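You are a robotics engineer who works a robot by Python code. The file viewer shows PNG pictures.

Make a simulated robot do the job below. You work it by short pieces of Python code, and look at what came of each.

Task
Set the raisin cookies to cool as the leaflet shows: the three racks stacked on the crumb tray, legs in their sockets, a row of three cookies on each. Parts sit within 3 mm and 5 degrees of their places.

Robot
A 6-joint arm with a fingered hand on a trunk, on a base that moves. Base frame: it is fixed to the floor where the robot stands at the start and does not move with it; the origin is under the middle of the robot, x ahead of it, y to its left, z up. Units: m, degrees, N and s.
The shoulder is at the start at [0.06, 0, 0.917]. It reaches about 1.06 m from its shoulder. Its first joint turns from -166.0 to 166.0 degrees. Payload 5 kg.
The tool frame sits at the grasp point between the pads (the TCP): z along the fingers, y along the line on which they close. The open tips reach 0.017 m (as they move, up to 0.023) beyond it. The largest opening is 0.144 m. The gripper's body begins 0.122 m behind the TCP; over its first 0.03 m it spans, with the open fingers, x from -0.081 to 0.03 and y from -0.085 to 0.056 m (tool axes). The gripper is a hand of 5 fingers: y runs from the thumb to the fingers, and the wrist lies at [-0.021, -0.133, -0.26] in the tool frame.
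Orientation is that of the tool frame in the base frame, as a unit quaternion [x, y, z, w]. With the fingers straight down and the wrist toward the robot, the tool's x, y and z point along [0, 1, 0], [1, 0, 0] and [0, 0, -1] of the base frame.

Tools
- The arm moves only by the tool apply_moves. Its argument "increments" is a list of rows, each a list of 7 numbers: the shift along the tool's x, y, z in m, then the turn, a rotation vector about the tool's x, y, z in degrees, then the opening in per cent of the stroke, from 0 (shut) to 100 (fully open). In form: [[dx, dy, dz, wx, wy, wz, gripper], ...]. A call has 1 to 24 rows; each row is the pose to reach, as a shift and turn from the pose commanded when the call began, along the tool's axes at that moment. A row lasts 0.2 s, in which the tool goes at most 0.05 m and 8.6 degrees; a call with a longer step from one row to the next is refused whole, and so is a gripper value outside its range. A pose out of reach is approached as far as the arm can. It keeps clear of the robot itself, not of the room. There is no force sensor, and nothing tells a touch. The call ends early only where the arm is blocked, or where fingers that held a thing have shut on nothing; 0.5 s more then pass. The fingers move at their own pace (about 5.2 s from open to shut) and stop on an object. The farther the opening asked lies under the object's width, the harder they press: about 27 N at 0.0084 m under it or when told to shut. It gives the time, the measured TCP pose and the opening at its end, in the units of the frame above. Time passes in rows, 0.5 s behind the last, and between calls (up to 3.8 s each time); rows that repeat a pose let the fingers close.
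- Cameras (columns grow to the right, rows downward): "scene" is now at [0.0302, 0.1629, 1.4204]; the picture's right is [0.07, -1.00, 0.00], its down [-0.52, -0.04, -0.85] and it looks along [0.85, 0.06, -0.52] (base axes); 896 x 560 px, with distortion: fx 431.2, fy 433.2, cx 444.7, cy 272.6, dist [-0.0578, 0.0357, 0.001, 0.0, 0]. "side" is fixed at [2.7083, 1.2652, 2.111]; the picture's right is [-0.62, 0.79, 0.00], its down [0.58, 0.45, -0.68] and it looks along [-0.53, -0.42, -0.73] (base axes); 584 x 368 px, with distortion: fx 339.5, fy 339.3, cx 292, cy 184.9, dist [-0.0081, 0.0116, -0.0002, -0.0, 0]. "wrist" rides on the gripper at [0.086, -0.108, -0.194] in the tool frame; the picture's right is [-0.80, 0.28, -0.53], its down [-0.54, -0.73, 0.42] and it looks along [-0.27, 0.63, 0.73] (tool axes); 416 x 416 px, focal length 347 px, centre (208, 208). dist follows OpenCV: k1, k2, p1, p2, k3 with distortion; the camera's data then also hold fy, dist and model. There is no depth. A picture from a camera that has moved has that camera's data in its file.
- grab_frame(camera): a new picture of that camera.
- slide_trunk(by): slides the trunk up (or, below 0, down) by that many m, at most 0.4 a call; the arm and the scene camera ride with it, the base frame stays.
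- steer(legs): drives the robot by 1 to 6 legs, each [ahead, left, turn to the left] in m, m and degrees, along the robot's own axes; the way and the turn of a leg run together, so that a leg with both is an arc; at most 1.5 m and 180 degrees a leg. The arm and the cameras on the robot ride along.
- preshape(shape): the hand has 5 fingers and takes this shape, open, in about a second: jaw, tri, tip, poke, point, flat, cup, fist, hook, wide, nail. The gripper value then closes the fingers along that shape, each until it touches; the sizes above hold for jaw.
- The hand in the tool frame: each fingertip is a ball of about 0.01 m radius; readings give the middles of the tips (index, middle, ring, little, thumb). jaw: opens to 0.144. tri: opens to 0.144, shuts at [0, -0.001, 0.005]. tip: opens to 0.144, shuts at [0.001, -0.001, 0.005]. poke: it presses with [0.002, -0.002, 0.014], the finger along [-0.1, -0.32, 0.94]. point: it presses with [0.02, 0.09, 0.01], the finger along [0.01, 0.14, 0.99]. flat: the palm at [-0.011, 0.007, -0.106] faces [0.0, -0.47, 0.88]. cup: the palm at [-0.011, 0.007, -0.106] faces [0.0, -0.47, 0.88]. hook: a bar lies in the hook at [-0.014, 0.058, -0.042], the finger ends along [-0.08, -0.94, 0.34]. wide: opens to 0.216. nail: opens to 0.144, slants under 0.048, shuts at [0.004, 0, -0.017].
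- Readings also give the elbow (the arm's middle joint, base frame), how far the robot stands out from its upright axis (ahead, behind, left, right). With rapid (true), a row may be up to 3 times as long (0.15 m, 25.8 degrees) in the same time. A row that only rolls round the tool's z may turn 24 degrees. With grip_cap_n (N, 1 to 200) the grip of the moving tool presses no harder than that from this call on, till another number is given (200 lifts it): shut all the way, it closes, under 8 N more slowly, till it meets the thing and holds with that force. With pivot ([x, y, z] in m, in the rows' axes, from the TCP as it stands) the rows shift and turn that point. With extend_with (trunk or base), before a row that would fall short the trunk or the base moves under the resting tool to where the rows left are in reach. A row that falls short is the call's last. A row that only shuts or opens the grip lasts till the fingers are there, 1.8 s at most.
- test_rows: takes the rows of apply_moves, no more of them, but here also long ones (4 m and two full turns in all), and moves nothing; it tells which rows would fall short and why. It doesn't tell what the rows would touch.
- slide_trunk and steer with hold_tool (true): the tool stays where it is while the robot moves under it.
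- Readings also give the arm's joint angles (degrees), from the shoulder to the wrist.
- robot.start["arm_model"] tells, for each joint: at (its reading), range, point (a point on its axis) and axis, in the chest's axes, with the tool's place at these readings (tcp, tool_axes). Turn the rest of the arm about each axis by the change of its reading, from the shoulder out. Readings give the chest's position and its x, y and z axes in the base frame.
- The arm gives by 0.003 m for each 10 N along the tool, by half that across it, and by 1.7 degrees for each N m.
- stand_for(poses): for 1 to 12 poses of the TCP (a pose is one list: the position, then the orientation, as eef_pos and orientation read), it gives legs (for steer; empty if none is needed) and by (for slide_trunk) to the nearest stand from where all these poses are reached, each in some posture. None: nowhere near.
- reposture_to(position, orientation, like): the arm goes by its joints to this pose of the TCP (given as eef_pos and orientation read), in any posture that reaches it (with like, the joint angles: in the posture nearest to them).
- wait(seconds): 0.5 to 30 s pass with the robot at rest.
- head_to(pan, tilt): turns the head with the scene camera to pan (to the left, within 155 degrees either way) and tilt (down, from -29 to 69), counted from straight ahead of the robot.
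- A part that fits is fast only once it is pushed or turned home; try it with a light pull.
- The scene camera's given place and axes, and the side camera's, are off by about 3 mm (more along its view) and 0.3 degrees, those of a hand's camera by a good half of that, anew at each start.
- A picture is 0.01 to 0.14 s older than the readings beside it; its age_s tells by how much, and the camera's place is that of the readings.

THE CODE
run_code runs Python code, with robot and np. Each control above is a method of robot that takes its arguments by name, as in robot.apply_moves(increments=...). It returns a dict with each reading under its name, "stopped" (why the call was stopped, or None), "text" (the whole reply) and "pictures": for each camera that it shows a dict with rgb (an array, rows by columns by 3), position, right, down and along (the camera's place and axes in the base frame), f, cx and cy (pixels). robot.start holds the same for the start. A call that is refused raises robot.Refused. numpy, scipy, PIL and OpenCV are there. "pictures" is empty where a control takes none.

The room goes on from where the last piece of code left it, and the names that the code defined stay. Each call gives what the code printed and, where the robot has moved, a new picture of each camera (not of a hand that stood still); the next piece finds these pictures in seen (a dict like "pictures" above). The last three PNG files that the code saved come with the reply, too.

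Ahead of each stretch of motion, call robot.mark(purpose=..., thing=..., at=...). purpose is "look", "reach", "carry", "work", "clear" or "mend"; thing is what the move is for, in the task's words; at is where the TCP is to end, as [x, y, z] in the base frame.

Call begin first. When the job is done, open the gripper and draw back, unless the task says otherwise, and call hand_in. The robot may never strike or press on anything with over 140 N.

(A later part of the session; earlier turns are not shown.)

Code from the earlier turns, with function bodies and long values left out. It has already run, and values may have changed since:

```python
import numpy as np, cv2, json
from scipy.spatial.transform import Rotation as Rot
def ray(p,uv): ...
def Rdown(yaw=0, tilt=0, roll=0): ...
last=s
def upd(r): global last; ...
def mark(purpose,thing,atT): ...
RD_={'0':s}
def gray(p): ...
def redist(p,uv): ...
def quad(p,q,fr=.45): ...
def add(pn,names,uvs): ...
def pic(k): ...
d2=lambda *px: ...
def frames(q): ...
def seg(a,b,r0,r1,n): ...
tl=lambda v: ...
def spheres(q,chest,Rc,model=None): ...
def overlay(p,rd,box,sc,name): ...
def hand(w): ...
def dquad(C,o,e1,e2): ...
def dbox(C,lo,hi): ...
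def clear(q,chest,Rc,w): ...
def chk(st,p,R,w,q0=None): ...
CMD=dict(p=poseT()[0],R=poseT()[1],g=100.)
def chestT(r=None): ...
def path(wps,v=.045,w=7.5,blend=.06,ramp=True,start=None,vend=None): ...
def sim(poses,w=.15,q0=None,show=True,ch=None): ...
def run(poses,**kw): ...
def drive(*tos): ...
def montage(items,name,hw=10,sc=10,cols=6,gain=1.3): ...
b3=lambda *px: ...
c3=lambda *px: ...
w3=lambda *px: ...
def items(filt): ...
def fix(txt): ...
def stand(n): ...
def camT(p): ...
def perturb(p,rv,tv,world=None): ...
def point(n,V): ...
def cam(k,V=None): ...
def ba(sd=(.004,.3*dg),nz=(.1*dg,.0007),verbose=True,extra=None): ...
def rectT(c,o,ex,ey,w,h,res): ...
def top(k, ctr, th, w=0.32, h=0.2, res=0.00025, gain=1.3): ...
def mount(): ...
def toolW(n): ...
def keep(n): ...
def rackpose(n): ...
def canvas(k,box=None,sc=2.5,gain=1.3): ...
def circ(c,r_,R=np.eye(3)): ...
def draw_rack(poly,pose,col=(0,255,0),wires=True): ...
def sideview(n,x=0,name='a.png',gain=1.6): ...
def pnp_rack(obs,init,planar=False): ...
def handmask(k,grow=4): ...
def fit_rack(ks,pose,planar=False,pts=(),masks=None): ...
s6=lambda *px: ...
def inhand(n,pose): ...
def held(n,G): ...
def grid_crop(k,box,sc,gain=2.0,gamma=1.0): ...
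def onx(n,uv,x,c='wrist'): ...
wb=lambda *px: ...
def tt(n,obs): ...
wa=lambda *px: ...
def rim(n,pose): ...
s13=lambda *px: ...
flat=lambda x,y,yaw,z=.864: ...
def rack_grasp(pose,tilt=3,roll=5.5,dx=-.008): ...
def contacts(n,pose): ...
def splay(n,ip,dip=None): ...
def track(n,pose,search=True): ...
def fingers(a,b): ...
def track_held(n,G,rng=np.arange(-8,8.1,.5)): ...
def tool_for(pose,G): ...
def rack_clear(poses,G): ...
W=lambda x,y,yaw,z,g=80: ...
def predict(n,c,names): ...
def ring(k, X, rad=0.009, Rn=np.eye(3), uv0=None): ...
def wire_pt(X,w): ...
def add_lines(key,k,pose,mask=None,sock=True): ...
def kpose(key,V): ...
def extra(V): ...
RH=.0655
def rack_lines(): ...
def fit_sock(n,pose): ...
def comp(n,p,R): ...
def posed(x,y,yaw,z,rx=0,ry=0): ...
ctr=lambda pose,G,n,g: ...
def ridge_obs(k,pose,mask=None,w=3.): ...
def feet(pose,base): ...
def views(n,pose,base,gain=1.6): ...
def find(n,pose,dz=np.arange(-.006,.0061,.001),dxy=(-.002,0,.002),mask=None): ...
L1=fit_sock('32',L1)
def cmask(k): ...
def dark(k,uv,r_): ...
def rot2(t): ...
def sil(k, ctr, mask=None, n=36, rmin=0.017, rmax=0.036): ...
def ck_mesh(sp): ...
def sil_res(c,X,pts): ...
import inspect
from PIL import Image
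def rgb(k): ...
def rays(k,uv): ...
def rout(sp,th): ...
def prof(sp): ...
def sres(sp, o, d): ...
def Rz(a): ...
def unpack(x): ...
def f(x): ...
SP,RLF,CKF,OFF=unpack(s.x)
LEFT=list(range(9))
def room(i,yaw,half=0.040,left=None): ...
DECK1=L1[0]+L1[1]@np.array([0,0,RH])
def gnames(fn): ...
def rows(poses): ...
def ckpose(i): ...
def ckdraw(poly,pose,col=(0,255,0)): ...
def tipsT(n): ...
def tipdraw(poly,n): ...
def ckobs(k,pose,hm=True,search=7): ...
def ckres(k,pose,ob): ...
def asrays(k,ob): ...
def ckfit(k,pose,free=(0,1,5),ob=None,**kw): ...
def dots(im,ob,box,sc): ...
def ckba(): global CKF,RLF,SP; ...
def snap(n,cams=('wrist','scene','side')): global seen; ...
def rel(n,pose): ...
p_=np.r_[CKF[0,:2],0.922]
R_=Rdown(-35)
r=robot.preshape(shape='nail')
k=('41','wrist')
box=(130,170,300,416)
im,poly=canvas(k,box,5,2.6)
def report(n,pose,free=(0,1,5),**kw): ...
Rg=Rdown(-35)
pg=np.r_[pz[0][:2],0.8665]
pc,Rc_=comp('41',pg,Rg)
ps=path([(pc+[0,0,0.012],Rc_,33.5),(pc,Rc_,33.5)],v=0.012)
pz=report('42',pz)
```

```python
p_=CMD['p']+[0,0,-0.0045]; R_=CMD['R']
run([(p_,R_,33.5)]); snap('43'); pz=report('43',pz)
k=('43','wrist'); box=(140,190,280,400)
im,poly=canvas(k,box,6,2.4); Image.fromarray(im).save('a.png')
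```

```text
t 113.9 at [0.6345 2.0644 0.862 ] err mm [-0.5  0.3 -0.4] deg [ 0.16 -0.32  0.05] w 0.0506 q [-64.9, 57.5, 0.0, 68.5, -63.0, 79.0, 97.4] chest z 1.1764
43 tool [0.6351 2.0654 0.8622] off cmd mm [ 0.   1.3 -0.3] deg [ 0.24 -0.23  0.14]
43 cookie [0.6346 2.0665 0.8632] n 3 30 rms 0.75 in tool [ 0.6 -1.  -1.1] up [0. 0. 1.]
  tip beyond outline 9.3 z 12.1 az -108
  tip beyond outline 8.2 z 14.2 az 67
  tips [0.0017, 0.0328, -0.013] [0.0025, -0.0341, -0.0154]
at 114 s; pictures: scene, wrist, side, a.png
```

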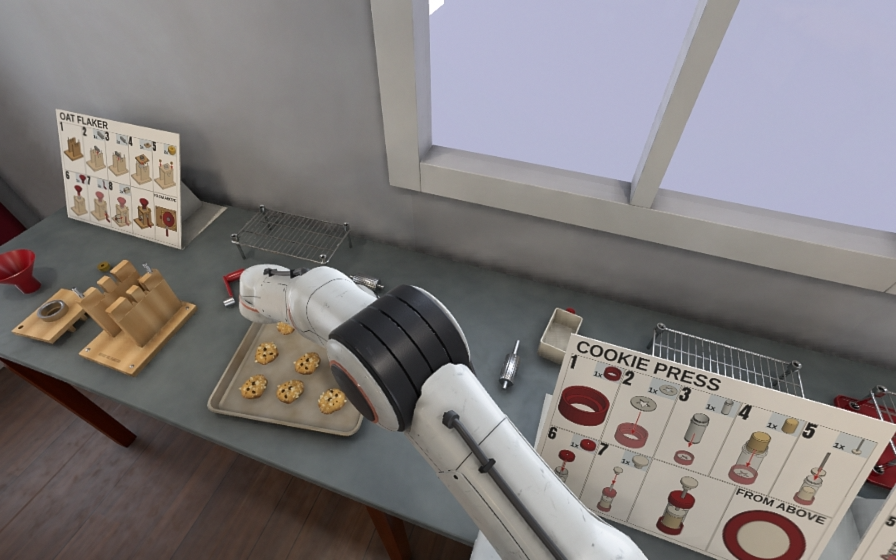

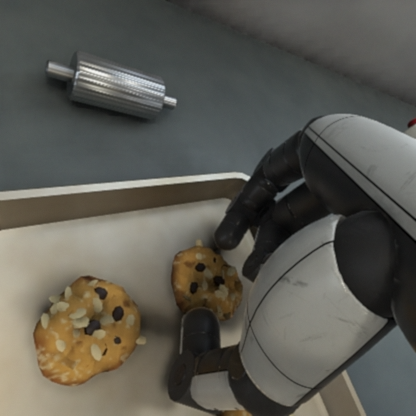

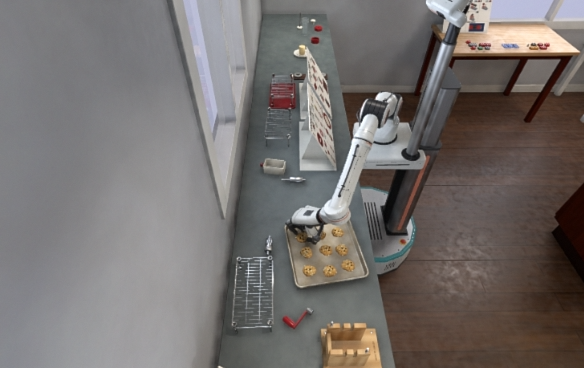

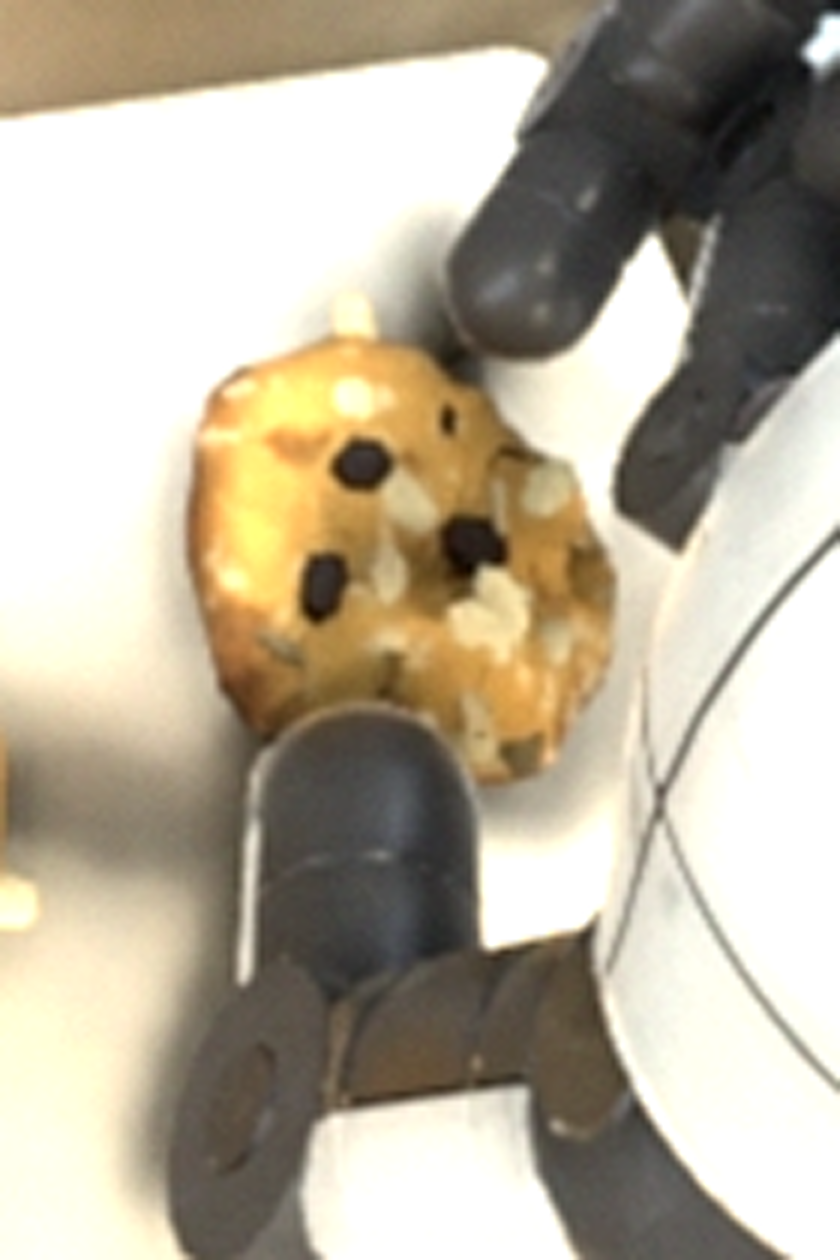

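```python
p_=CMD['p']+[0,0,-0.0025]
run([(p_,R_,33.5),(p_,R_,0)],grip_cap_n=5); snap('44'); pz=report('44',pz)
k=('44','wrist'); im,poly=canvas(k,box,6,2.4); Image.fromarray(im).save('a.png')
```

```text
t 115.2 at [0.6342 2.0649 0.8595] err mm [-0.8  0.7 -0.4] deg [ 0.07 -0.25  0.05] w 0.0395 q [-64.9, 57.8, 0.0, 68.4, -63.0, 78.9, 97.6] chest z 1.1763
44 tool [0.6348 2.0653 0.8595] off cmd mm [-0.2  1.2 -0.5] deg [ 0.23 -0.31  0.1 ]
44 cookie [0.6349 2.0659 0.8632] n 3 22 rms 1.05 in tool [ 0.6 -0.2 -3.8] up [0. 0. 1.]
  tip beyond outline 4.2 z 12.6 az -102
  tip beyond outline 7.0 z 14.8 az 68
  tips [0.0037, 0.0291, -0.0162] [0.0027, -0.0319, -0.0187]
at 115 s; pictures: scene, wrist, side, a.png
```

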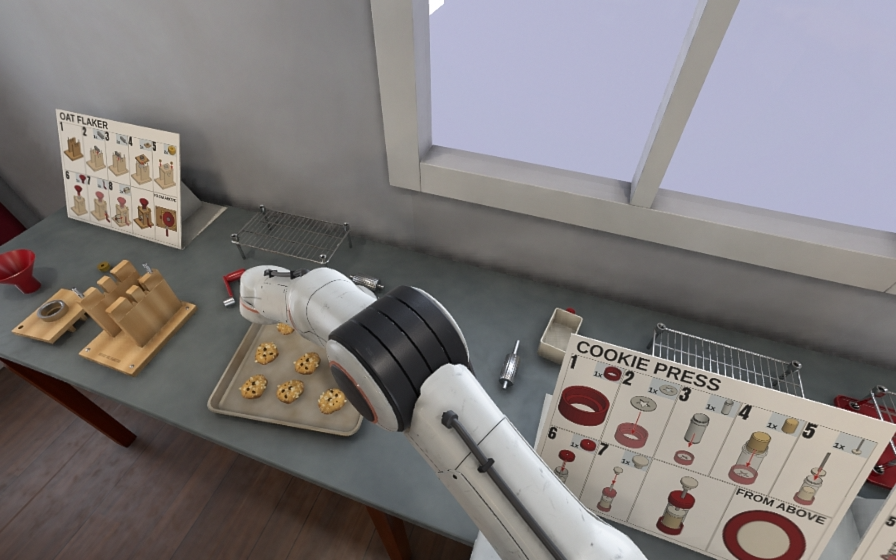

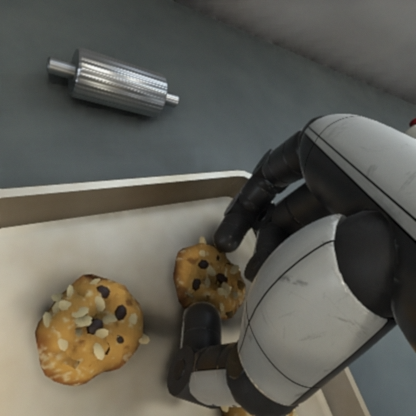

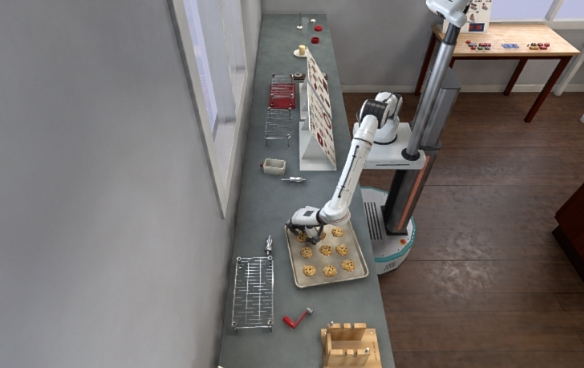

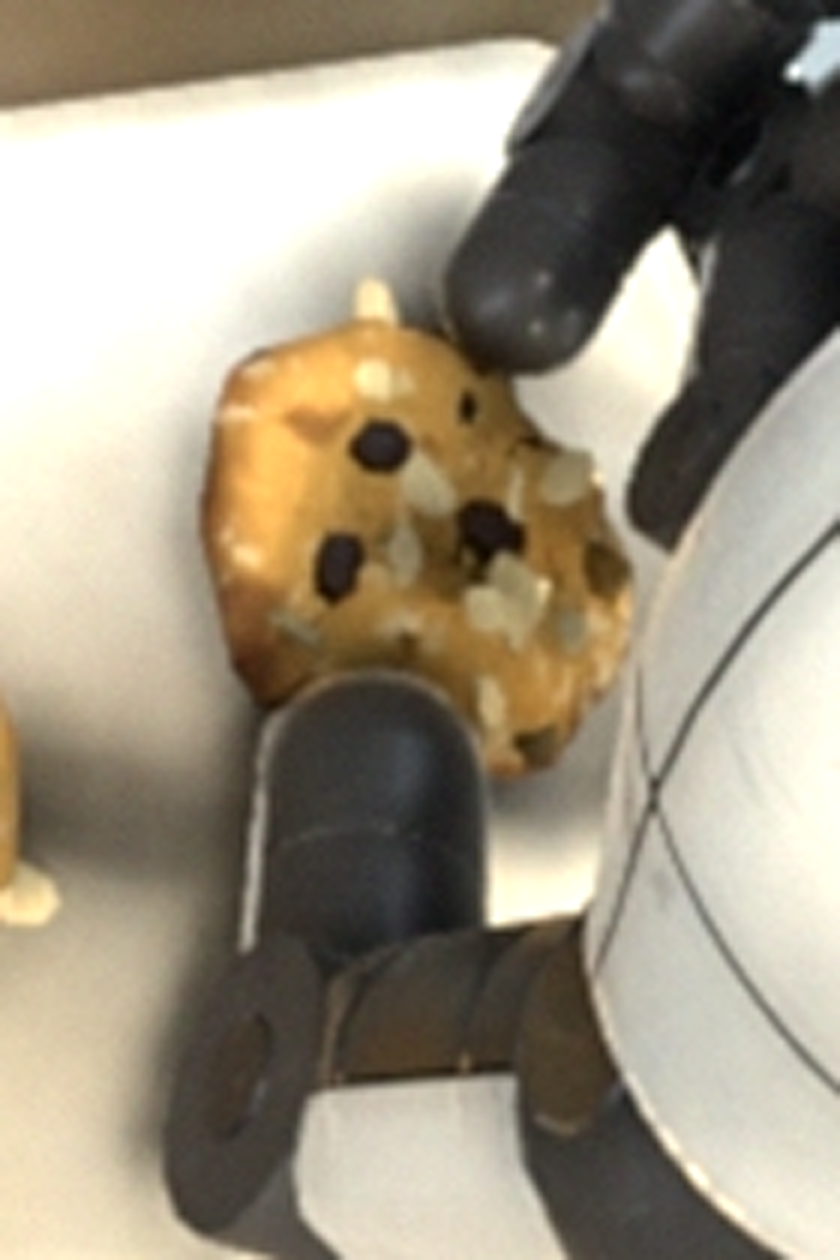

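```python
def ontool(n,uv,x):
    c=cam((n,'wrist')); p,R=toolW(n); o=R.T@(np.array(c['position'])-p); d=R.T@ray(c,np.array(uv,float)); return (o+d*(x-o[0])/d[0])*1e3
z6=lambda x,y:np.array([x,y])/6+[139.5,189.5]
for xx in (0.012,0.014,0.016): print('joint',ontool('44',z6(245,1090),xx))
for xx in (0.006,0.008,0.010,0.012): print('nail',ontool('44',z6(245,950),xx),ontool('44',z6(266,725),xx))
print('tip',ontool('44',z6(377,790),0.0027), 'axis', ontool('44',z6(368,950),0.0027))
print('index tip',ontool('44',z6(520,295),0.0037),'axis',ontool('44',z6(590,170),0.0045))
for xx in (0.013,0.015): print('index joint',ontool('44',z6(540,90),xx))
ims=[]
for n in ('35','40','44'):
    a=rgb((n,'wrist')).astype(float); a=255*np.clip(a/170,0,1)**0.6
    ims.append(Image.fromarray(a.astype(np.uint8)).crop((130,150,300,416)).resize((680,1064),Image.BICUBIC))
M_=Image.new('RGB',(2040,1064)); [M_.paste(t,(680*i,0)) for i,t in enumerate(ims)]; M_.save('a.png')
```

```text
joint [ 12.     -64.4213 -31.5367]
joint [ 14.     -65.566  -35.8002]
joint [ 16.     -66.7108 -40.0637]
nail [  6.     -47.5324  -9.2352] [  6.     -21.4968   4.4974]
nail [  8.     -49.0084 -13.7329] [  8.     -23.614   -0.3384]
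nail [ 10.     -50.4845 -18.2305] [ 10.     -25.7311  -5.1742]
nail [ 12.     -51.9605 -22.7282] [ 12.     -27.8483 -10.0101]
tip [  2.7    -31.8518 -18.7822] axis [  2.7    -48.3347 -26.6339]
index tip [  3.7     28.0099 -17.3791] axis [  4.5     41.4978 -26.4543]
index joint [ 13.      48.4913 -25.1244]
index joint [ 15.      44.2885 -29.6181]
at 115 s; pictures: none, as the robot has not moved
```

```python
mark('carry','raisin cookie',DECK1+[0,-0.079,0.0])
p_=CMD['p'].copy()
try:
    run([(p_+[0,0,d],R_,0) for d in (0.002,0.007)])
except RuntimeError: pass
snap('45'); pz1=report('45',pz); pz2=report('45',pz,free=(0,1,2,3,4,5))
k=('45','wrist'); im,poly=canvas(k,box,6,2.4); Image.fromarray(im).save('b.png')
```

```text
t 116.1 at [0.6339 2.0632 0.867 ] err mm [-1.1 -0.9  0.1] deg [ 0.07 -0.25  0.05] w 0.0363 q [-64.9, 57.1, 0.0, 68.5, -63.0, 79.5, 97.0] chest z 1.1763
45 tool [0.6336 2.065  0.8671] off cmd mm [-1.4  0.9  0.2] deg [ 0.2  -0.27  0.16]
45 cookie [0.6367 2.0617 0.8632] n 3 16 rms 1.92 in tool [-0.9  4.4  3.9] up [0. 0. 1.]
  tip beyond outline -3.1 z 20.0 az -95
  tip beyond outline 8.9 z 21.3 az 70
  tips [0.0025, 0.0269, -0.016] [0.0028, -0.0289, -0.0176]
45 cookie [0.6349 2.066  0.867 ] n 3 27 rms 1.18 in tool [1.6 0.5 0.1] up [ 0.0768 -0.1308  0.9884]
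  tip beyond outline -1.4 z 19.6 az -100
  tip beyond outline 7.0 z 13.2 az 71
  tips [0.0025, 0.0269, -0.016] [0.0028, -0.0289, -0.0176]
at 116 s; pictures: scene, wrist, side, b.png
```

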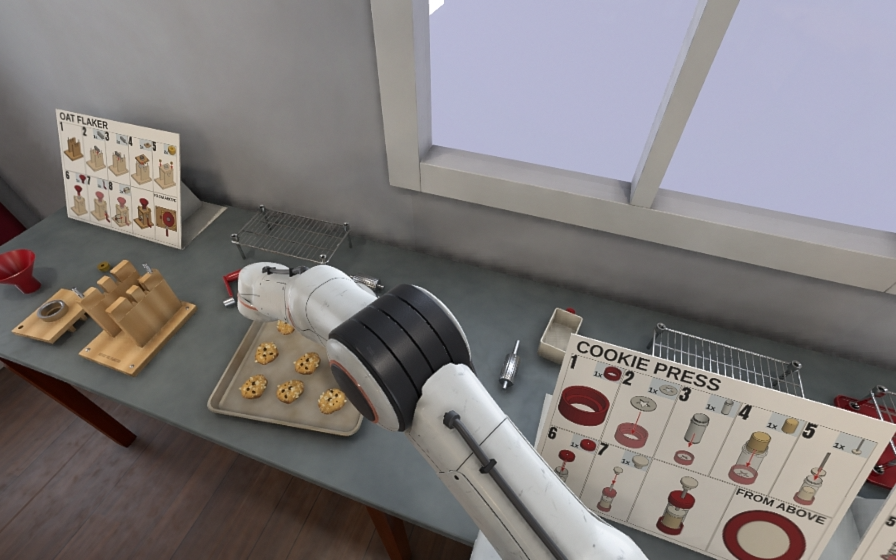

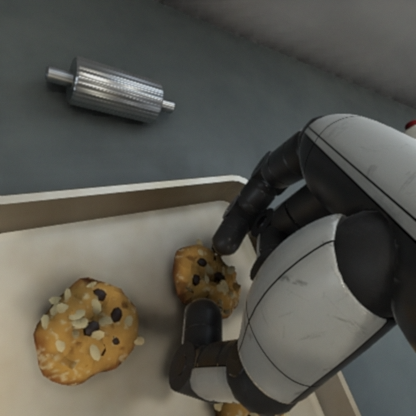

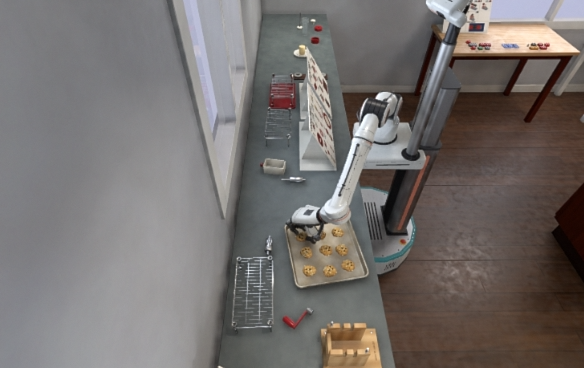

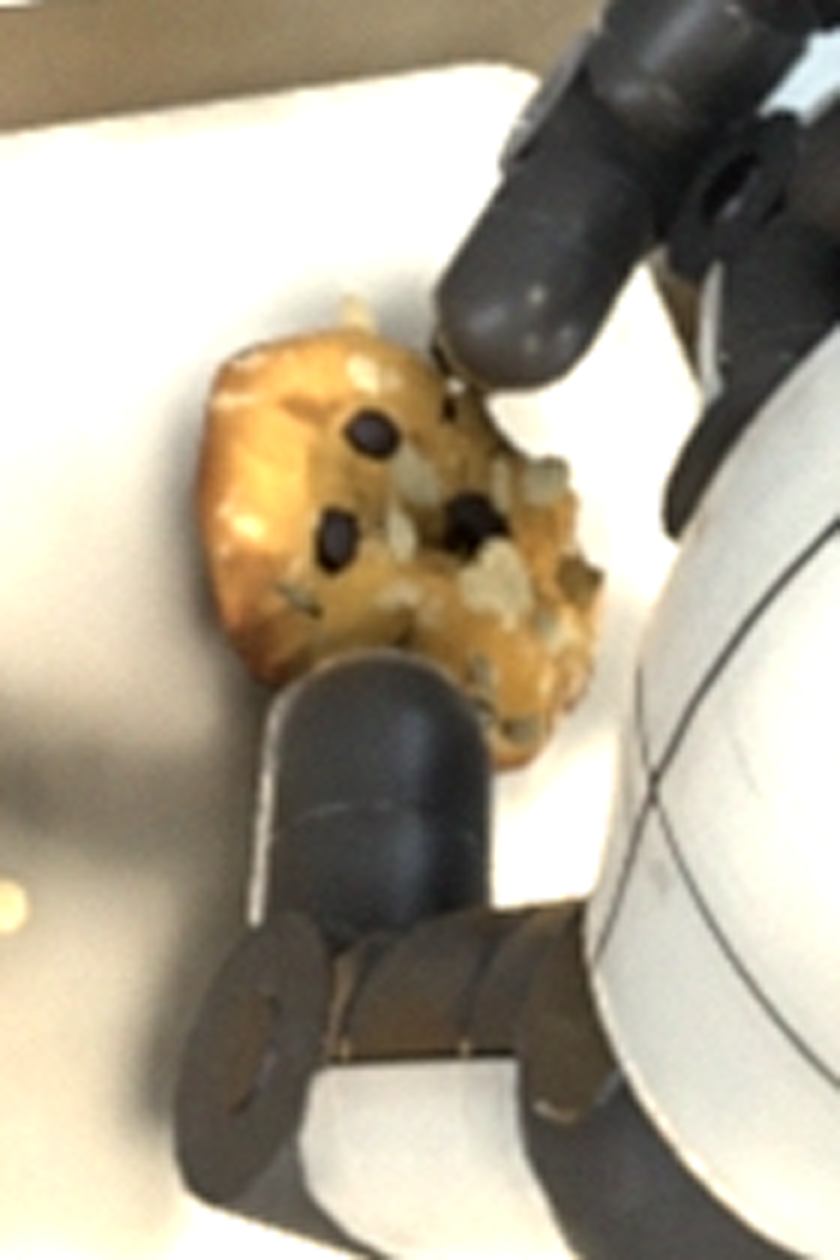

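```python
for xx in (0.0,0.0025,0.005): print('index nail',ontool('45',z6(437,355),xx),ontool('45',z6(455,385),xx))
mark('mend','raisin cookie',np.r_[CMD['p'][:2],0.857])
xy=CMD['p'][:2].copy(); R_=Rot.from_rotvec(CMD['R'][:,0]*0.7,degrees=True).as_matrix()@CMD['R']; print(R_[2],Rdown(-35,0.7)[2])
run([(np.r_[xy,z],R_,g) for z,g in [(0.865,30),(0.864,35),(0.864,35),(0.862,35),(0.8595,35)]])
snap('46'); pz=report('46',pz)
```

```text
index nail [ 0.     32.4697  7.6908] [ 0.     24.6824 -0.2336]
index nail [ 2.5    28.4584  1.9711] [ 2.5    20.8943 -5.7262]
index nail [ 5.     24.4471 -3.7486] [  5.      17.1061 -11.2189]
[-0.0056 -0.0092 -0.9999] [ 0.     -0.0122 -0.9999]
t 117.6 at [0.6353 2.0643 0.86  ] err mm [0.3 0.2 0.5] deg [ 0.07 -0.27  0.05] w 0.0498 q [-64.6, 57.7, 0.0, 68.1, -62.3, 78.9, 96.9] chest z 1.1764
46 tool [0.6344 2.0648 0.8604] off cmd mm [-0.6  0.7  0.9] deg [-0.03 -0.22  0.03]
46 cookie [0.6344 2.0662 0.8632] n 3 30 rms 0.99 in tool [ 1.1 -0.9 -2.9] up [0. 0. 1.]
  tip beyond outline 11.6 z 12.7 az -106
  tip beyond outline 10.6 z 12.7 az 72
  tips [0.001, 0.0354, -0.0158] [0.0021, -0.0362, -0.0154]
at 118 s; pictures: scene, wrist, side
```

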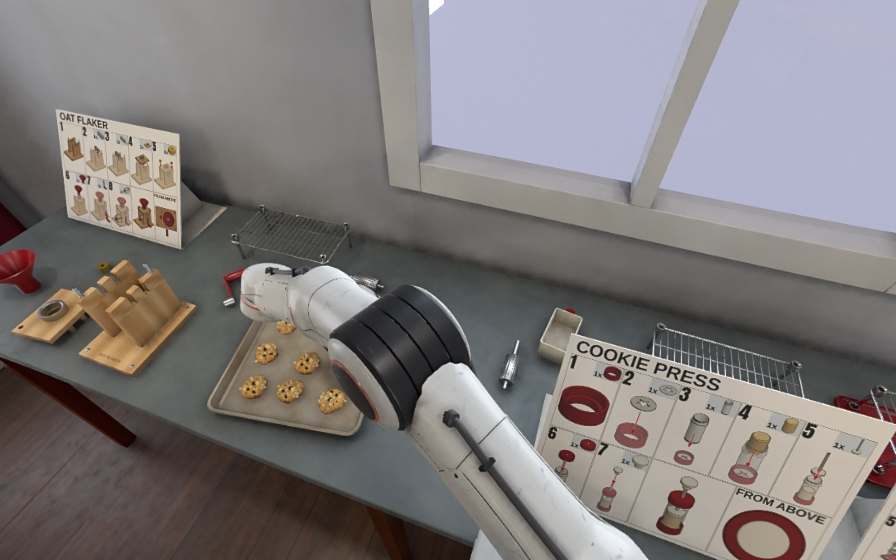

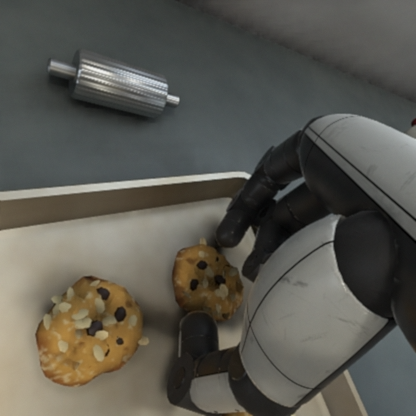

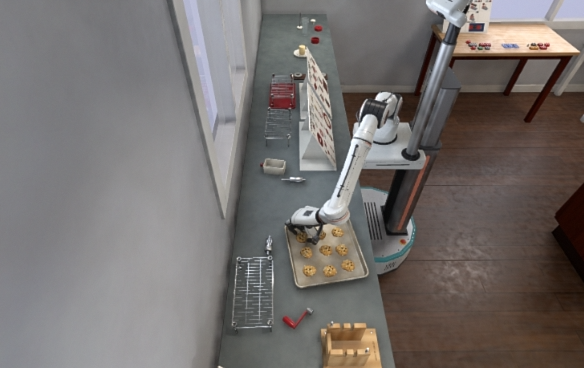

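```python
mark('reach','raisin cookie',np.r_[xy,0.856])
run([(np.r_[xy,z],R_,g) for z,g in [(0.8565,35),(0.8545,0),(0.8545,0)]],grip_cap_n=5)
snap('47'); pz=report('47',pz); pz2=report('47',pz,free=(0,1,2,3,4,5))
k=('47','wrist'); im,poly=canvas(k,box,6,2.4); Image.fromarray(im).save('b.png')
```

```text
t 118.7 at [0.6367 2.0649 0.858 ] err mm [1.6 0.7 3.5] deg [ 0.23 -0.25 -0.07] w 0.0403 q [-64.5, 57.9, 0.0, 68.2, -62.1, 78.4, 97.5] chest z 1.1763
47 tool [0.6356 2.0649 0.8574] off cmd mm [0.6 0.8 2.9] deg [ 0.21 -0.27 -0.15]
47 cookie [0.6349 2.0672 0.8632] n 3 25 rms 1.00 in tool [ 1.4 -1.9 -5.8] up [0. 0. 1.]
  tip beyond outline 6.2 z 10.7 az -102
  tip beyond outline 6.1 z 12.3 az 73
  tips [0.0031, 0.0293, -0.0167] [0.0024, -0.0327, -0.0178]
47 cookie [0.6361 2.0643 0.8592] n 3 28 rms 0.90 in tool [-0.2  0.7 -1.7] up [-0.0222  0.0067  0.9997]
  tip beyond outline 3.8 z 14.1 az -99
  tip beyond outline 8.3 z 17.0 az 70
  tips [0.0031, 0.0293, -0.0167] [0.0024, -0.0327, -0.0178]
at 119 s; pictures: scene, wrist, side, b.png
```

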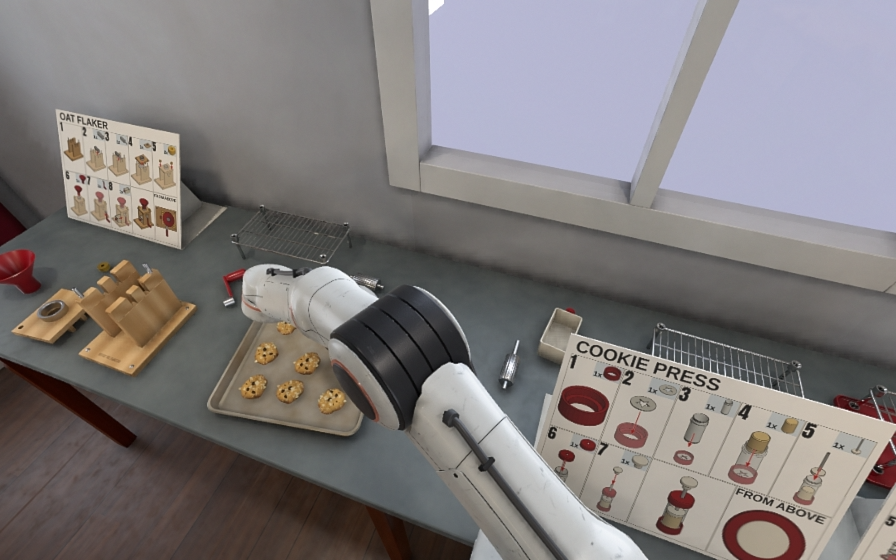

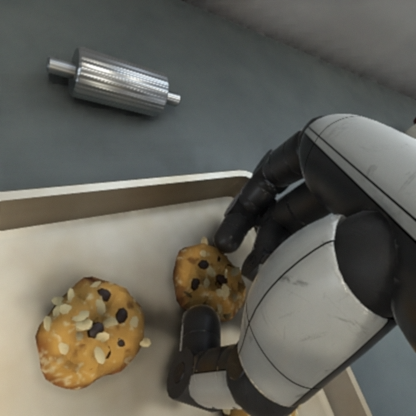

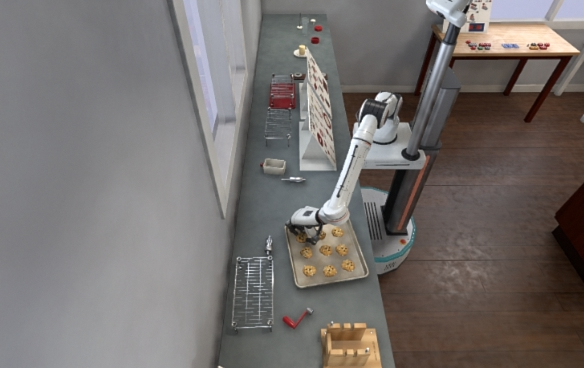

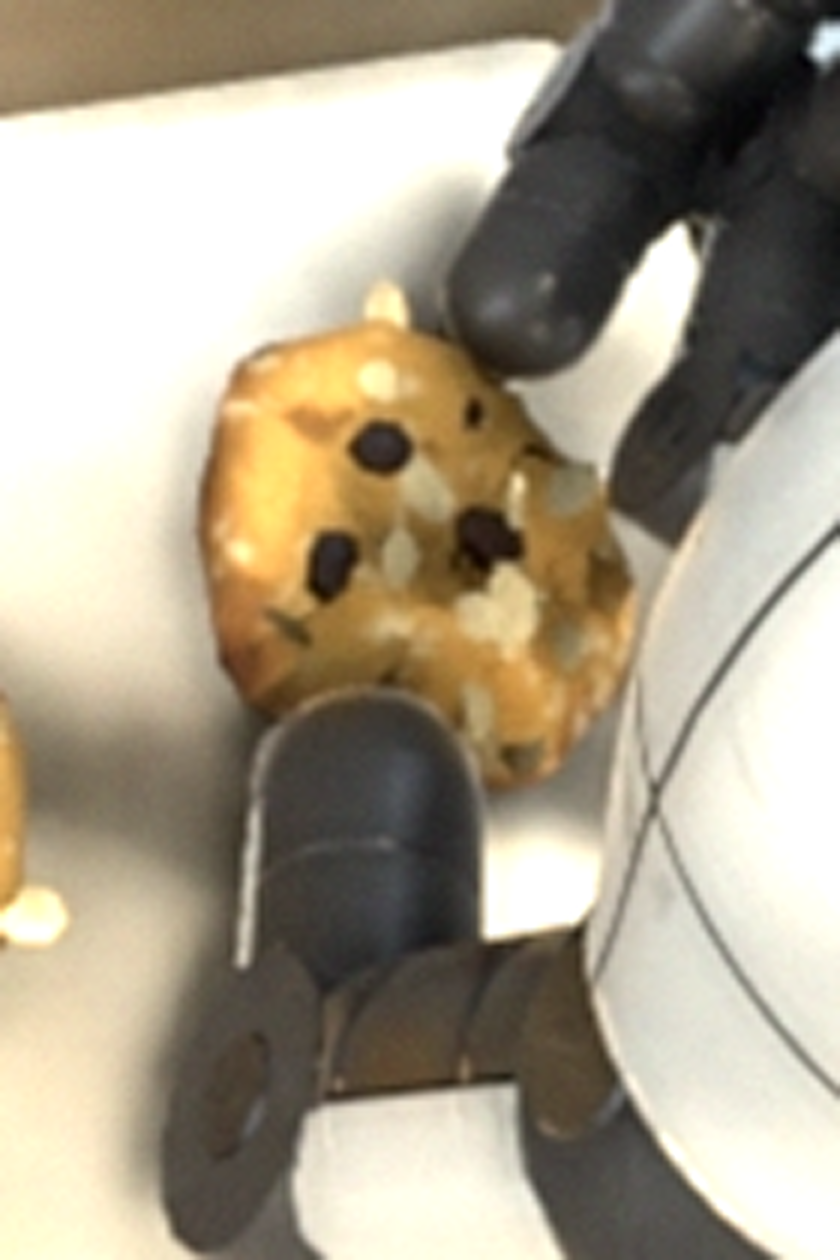

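```python
mark('carry','raisin cookie',DECK1+[0,-0.079,0.0])
G47=rel('47',pz)
try:
    run([(np.r_[xy,z],R_,0) for z in (0.858,0.864,0.872)])
except RuntimeError: pass
snap('48'); p,R=toolW('48')
pz2=report('48',(p+R@G47[0],R@G47[1]),free=(0,1,3,4,5)); pz2=report('48',pz2,free=(0,1,2,3,4,5))
k=('48','wrist'); im,poly=canvas(k,box,6,2.4); Image.fromarray(im).save('b.png')
```

```text
t 119.8 at [0.6343 2.0647 0.8708] err mm [-0.8  0.6 -1.2] deg [ 0.25  0.16 -0.07] w 0.038 q [-64.4, 56.3, 0.0, 68.9, -61.8, 79.1, 96.1] chest z 1.1763
48 tool [0.6354 2.0642 0.8723] off cmd mm [0.4 0.1 0.3] deg [0.32 0.05 0.03]
48 cookie [0.6345 2.0673 0.8781] n 3 30 rms 0.92 in tool [ 2.  -2.6 -5.7] up [ 0.0236 -0.0145  0.9996]
  tip beyond outline 6.5 z 10.4 az -103
  tip beyond outline 5.2 z 11.9 az 75
  tips [0.003, 0.0291, -0.0157] [0.0024, -0.0322, -0.0181]
48 cookie [0.6345 2.0673 0.8781] n 3 30 rms 0.92 in tool [ 2.  -2.6 -5.7] up [ 0.0237 -0.0145  0.9996]
  tip beyond outline 6.5 z 10.4 az -103
  tip beyond outline 5.2 z 11.9 az 75
  tips [0.003, 0.0291, -0.0157] [0.0024, -0.0322, -0.0181]
at 120 s; pictures: scene, wrist, side, b.png
```

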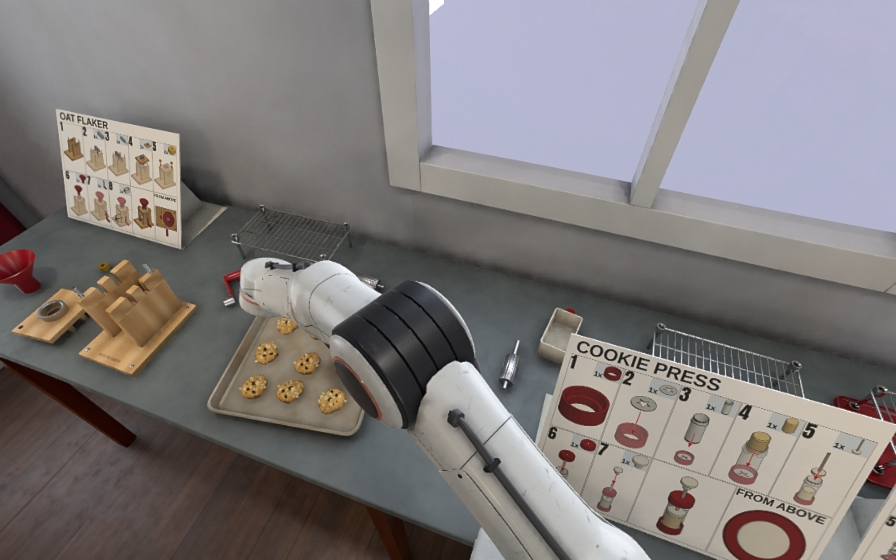

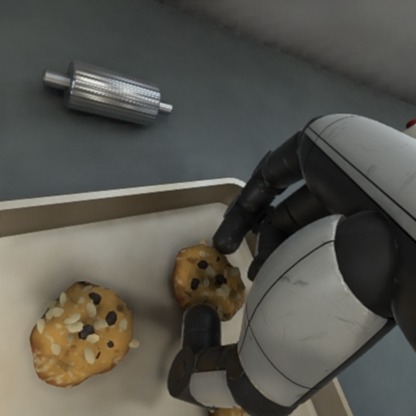

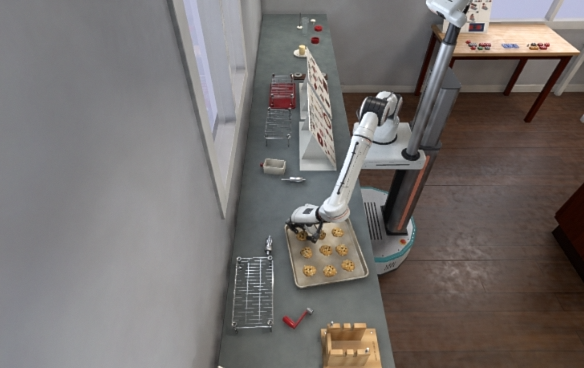

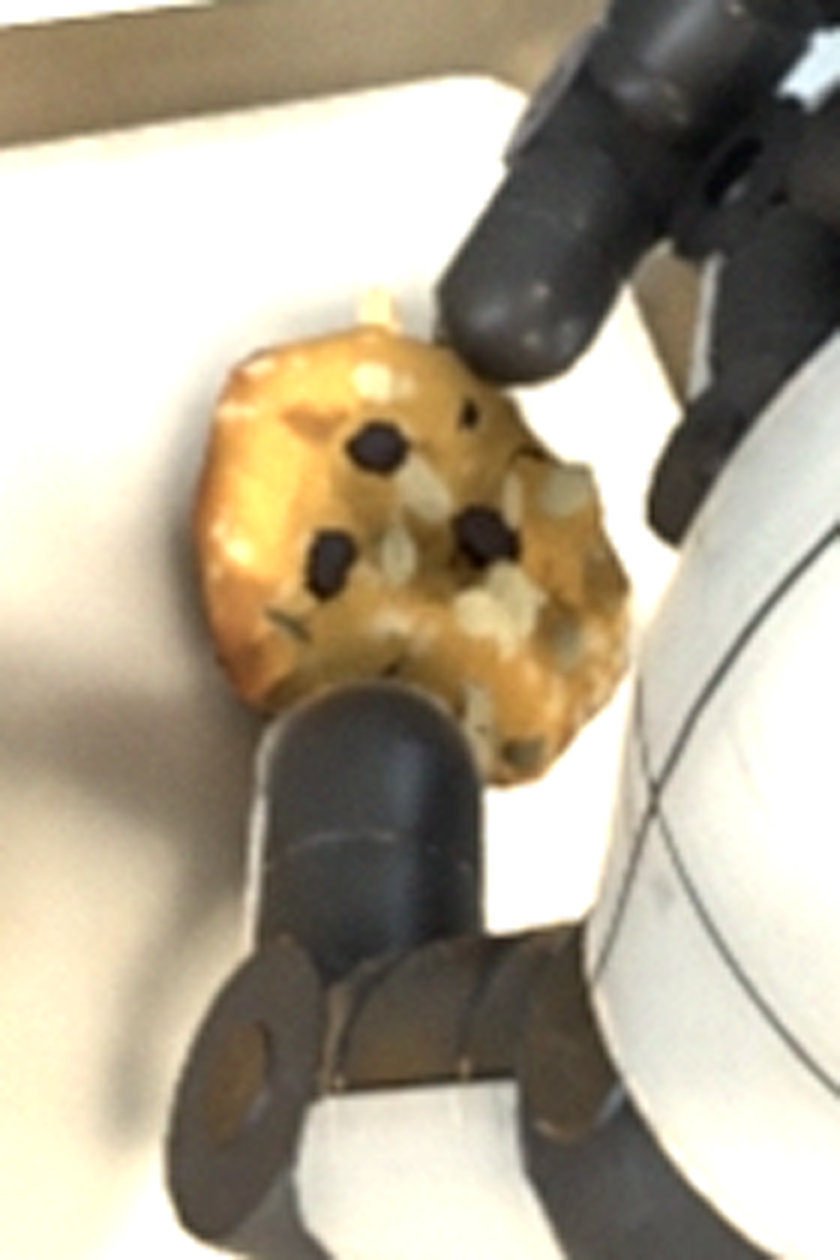

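```python
LEFT.remove(0)
GC=rel('48',pz2)
def place_pt(L,s): return L[0]+L[1]@np.array([0,s,RH+0.001])
tgt=place_pt(L1,-0.079); Rp=Rdown(-75,0.7); pp=tgt-Rp@GC[0]; print(tgt,pp)
wps=[(np.r_[CMD['p'][:2],0.94],CMD['R'],0),(np.array([0.75,1.72,1.03]),Rdown(-50,0.7),0),(np.array([0.75,pp[1]+0.06,1.02]),Rp,0),(pp+[0,0,0.045],Rp,0),(pp+[0,0,0.012],Rp,0)]
ps=path(wps,v=0.042); sim(ps,0.05)
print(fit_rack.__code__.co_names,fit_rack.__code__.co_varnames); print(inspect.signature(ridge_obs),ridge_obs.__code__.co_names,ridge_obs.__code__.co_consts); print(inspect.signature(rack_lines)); print(rack_lines()[:7],len(rack_lines()))
```

```text
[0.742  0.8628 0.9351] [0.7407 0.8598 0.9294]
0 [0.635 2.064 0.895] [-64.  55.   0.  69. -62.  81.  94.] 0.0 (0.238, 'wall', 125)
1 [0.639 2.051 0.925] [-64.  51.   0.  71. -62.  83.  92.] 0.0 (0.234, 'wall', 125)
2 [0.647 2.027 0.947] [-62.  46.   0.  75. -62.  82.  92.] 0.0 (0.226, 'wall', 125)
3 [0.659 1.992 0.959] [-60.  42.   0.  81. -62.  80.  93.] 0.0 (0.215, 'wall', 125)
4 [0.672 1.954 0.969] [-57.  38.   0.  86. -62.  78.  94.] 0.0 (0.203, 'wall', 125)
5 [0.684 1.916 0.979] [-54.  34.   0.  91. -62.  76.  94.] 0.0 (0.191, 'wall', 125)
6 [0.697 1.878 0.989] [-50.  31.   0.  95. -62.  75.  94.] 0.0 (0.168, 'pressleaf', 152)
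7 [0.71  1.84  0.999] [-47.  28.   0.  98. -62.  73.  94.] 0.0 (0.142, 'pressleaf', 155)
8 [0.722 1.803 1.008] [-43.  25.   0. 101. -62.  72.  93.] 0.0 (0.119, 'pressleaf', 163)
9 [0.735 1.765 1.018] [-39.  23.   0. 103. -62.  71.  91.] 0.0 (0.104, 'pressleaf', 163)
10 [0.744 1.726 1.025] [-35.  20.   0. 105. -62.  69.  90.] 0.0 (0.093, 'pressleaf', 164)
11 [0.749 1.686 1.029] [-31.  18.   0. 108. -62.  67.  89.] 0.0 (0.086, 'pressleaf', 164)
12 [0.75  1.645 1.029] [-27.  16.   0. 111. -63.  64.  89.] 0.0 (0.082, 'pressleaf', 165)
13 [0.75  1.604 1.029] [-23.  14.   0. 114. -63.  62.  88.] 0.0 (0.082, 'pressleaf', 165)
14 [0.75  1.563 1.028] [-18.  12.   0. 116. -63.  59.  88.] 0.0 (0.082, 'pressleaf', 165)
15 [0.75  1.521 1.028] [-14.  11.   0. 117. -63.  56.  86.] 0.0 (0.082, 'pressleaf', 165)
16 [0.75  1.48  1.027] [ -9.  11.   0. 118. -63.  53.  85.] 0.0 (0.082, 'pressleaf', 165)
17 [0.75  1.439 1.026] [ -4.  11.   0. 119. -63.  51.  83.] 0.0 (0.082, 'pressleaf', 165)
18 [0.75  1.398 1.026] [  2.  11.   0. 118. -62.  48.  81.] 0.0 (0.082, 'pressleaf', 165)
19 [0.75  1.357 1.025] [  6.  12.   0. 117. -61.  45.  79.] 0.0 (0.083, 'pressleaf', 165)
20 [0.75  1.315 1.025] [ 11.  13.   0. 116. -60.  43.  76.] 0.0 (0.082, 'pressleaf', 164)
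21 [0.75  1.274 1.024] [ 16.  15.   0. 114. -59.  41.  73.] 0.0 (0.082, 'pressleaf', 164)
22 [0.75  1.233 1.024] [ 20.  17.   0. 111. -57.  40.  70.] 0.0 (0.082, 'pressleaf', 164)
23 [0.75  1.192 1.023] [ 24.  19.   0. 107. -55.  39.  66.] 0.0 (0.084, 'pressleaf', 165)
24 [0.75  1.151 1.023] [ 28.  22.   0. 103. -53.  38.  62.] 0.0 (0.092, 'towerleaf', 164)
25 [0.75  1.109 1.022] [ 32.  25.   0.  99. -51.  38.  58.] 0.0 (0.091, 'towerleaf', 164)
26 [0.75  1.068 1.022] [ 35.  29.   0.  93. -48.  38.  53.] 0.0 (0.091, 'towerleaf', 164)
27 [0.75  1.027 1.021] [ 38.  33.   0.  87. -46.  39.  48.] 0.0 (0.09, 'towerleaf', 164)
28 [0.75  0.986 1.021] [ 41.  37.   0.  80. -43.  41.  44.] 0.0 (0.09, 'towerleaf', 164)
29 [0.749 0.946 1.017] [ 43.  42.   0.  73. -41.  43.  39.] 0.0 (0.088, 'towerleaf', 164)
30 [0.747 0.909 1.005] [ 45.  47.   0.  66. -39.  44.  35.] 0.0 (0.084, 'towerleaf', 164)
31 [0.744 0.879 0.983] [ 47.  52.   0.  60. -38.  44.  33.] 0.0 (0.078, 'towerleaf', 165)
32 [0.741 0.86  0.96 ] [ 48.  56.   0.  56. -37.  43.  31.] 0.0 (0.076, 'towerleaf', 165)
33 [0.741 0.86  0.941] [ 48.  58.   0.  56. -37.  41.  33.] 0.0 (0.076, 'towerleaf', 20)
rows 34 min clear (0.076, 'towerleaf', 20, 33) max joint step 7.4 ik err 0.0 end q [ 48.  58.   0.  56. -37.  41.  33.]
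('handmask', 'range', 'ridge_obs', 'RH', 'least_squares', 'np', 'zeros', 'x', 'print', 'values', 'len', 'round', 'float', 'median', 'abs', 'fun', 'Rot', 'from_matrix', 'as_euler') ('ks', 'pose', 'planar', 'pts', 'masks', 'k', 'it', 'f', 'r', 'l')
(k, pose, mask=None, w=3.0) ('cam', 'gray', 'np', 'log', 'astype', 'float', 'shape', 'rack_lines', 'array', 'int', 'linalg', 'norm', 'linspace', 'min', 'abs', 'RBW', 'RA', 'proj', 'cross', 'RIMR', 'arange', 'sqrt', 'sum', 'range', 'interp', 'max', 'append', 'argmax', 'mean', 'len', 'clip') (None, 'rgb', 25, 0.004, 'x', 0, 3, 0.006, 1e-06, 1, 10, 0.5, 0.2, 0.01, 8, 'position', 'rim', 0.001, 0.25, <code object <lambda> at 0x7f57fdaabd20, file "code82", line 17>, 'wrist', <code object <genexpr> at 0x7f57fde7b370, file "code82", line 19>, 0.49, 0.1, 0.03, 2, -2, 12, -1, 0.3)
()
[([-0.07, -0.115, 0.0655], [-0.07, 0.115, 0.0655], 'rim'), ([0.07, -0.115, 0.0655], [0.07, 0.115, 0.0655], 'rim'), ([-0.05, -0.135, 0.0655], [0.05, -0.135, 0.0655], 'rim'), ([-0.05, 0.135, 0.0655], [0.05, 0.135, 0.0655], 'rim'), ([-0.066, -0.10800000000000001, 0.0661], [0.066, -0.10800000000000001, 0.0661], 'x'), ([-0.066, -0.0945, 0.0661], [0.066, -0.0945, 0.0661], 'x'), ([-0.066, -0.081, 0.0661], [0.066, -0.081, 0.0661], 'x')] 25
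at 120 s; pictures: none, as the robot has not moved
```

```python
mark('carry','raisin cookie',pp)
run(ps); print(last['fingertips'])
```

```text
t 128.4 at [0.742  0.8595 0.9374] err mm [ 1.3 -0.3 -4. ] deg [0.25 0.29 0.08] w 0.037 q [48.2, 57.3, 0.0, 56.8, -37.4, 41.5, 33.1] chest z 1.1757
[[0.0032, 0.028, -0.0161], [-0.0134, -0.0056, -0.0757], [-0.0361, -0.0078, -0.0871], [-0.053, -0.0109, -0.0956], [0.0018, -0.033, -0.0171]]
at 128 s; pictures: scene, wrist, side
```

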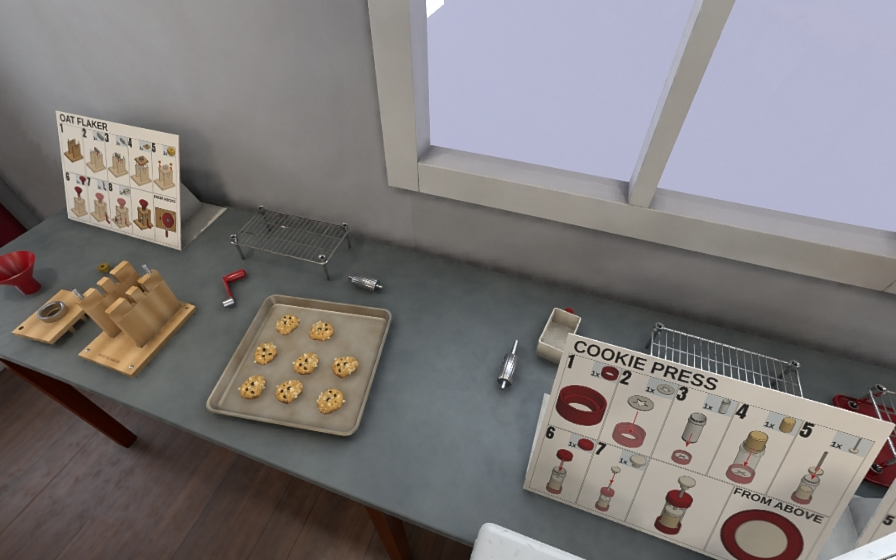

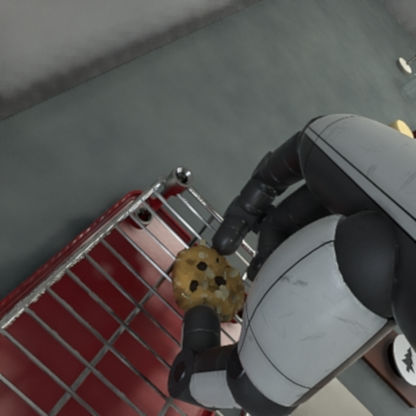

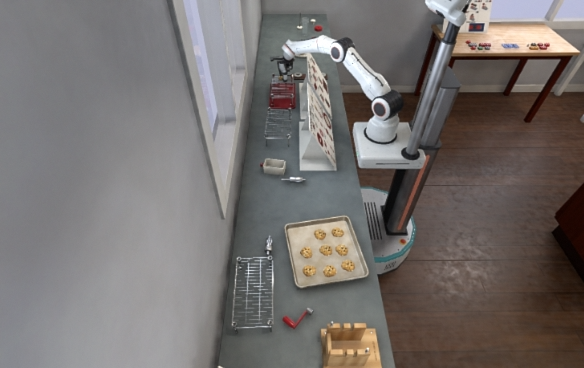

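```python
keep('49')
k=('49','wrist'); p,R=toolW('49')
pz=report('49',(p+R@GC[0],R@GC[1]),free=(0,1,3,4,5),hm=False)
bx=(0,140,290,416); im,poly=canvas(k,bx,5,1.8); draw_rack(poly,L1); ckdraw(poly,pz); Image.fromarray(im).save('a.png')
print(rack_lines()[-5:])
m=handmask(k); print(m.dtype,m.mean()); Image.fromarray((m*255).astype(np.uint8)).save('b.png')
r=robot.grab_frame(camera='wrist'); print(r.keys(), r['text'])
```

```text
49 tool [0.7435 0.8599 0.9386] off cmd mm [ 2.8  0.1 -2.7] deg [0.27 0.33 0.06]
49 cookie [0.7448 0.8638 0.9444] n 3 10 rms 1.85 in tool [ 2.2 -3.6 -5.7] up [ 0.0216 -0.0529  0.9984]
  tip beyond outline 6.3 z 11.6 az -104
  tip beyond outline 5.3 z 10.2 az 75
  tips [0.0032, 0.028, -0.0161] [0.0018, -0.033, -0.0171]
[([-0.066, 0.10800000000000001, 0.0661], [0.066, 0.10800000000000001, 0.0661], 'x'), ([-0.04800000000000001, -0.12150000000000001, 0.0661], [0.035, -0.12150000000000001, 0.0661], 'x'), ([-0.04800000000000001, 0.12150000000000001, 0.0661], [0.035, 0.12150000000000001, 0.0661], 'x'), ([-0.023333333333333334, -0.135, 0.0643], [-0.023333333333333334, 0.135, 0.0643], 'l'), ([0.023333333333333334, -0.135, 0.0643], [0.023333333333333334, 0.135, 0.0643], 'l')]
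bool 0.6894820173816568
dict_keys(['stopped', 'text', 'taken', 'pictures']) taken
at 128 s; pictures: a.png, b.png
```

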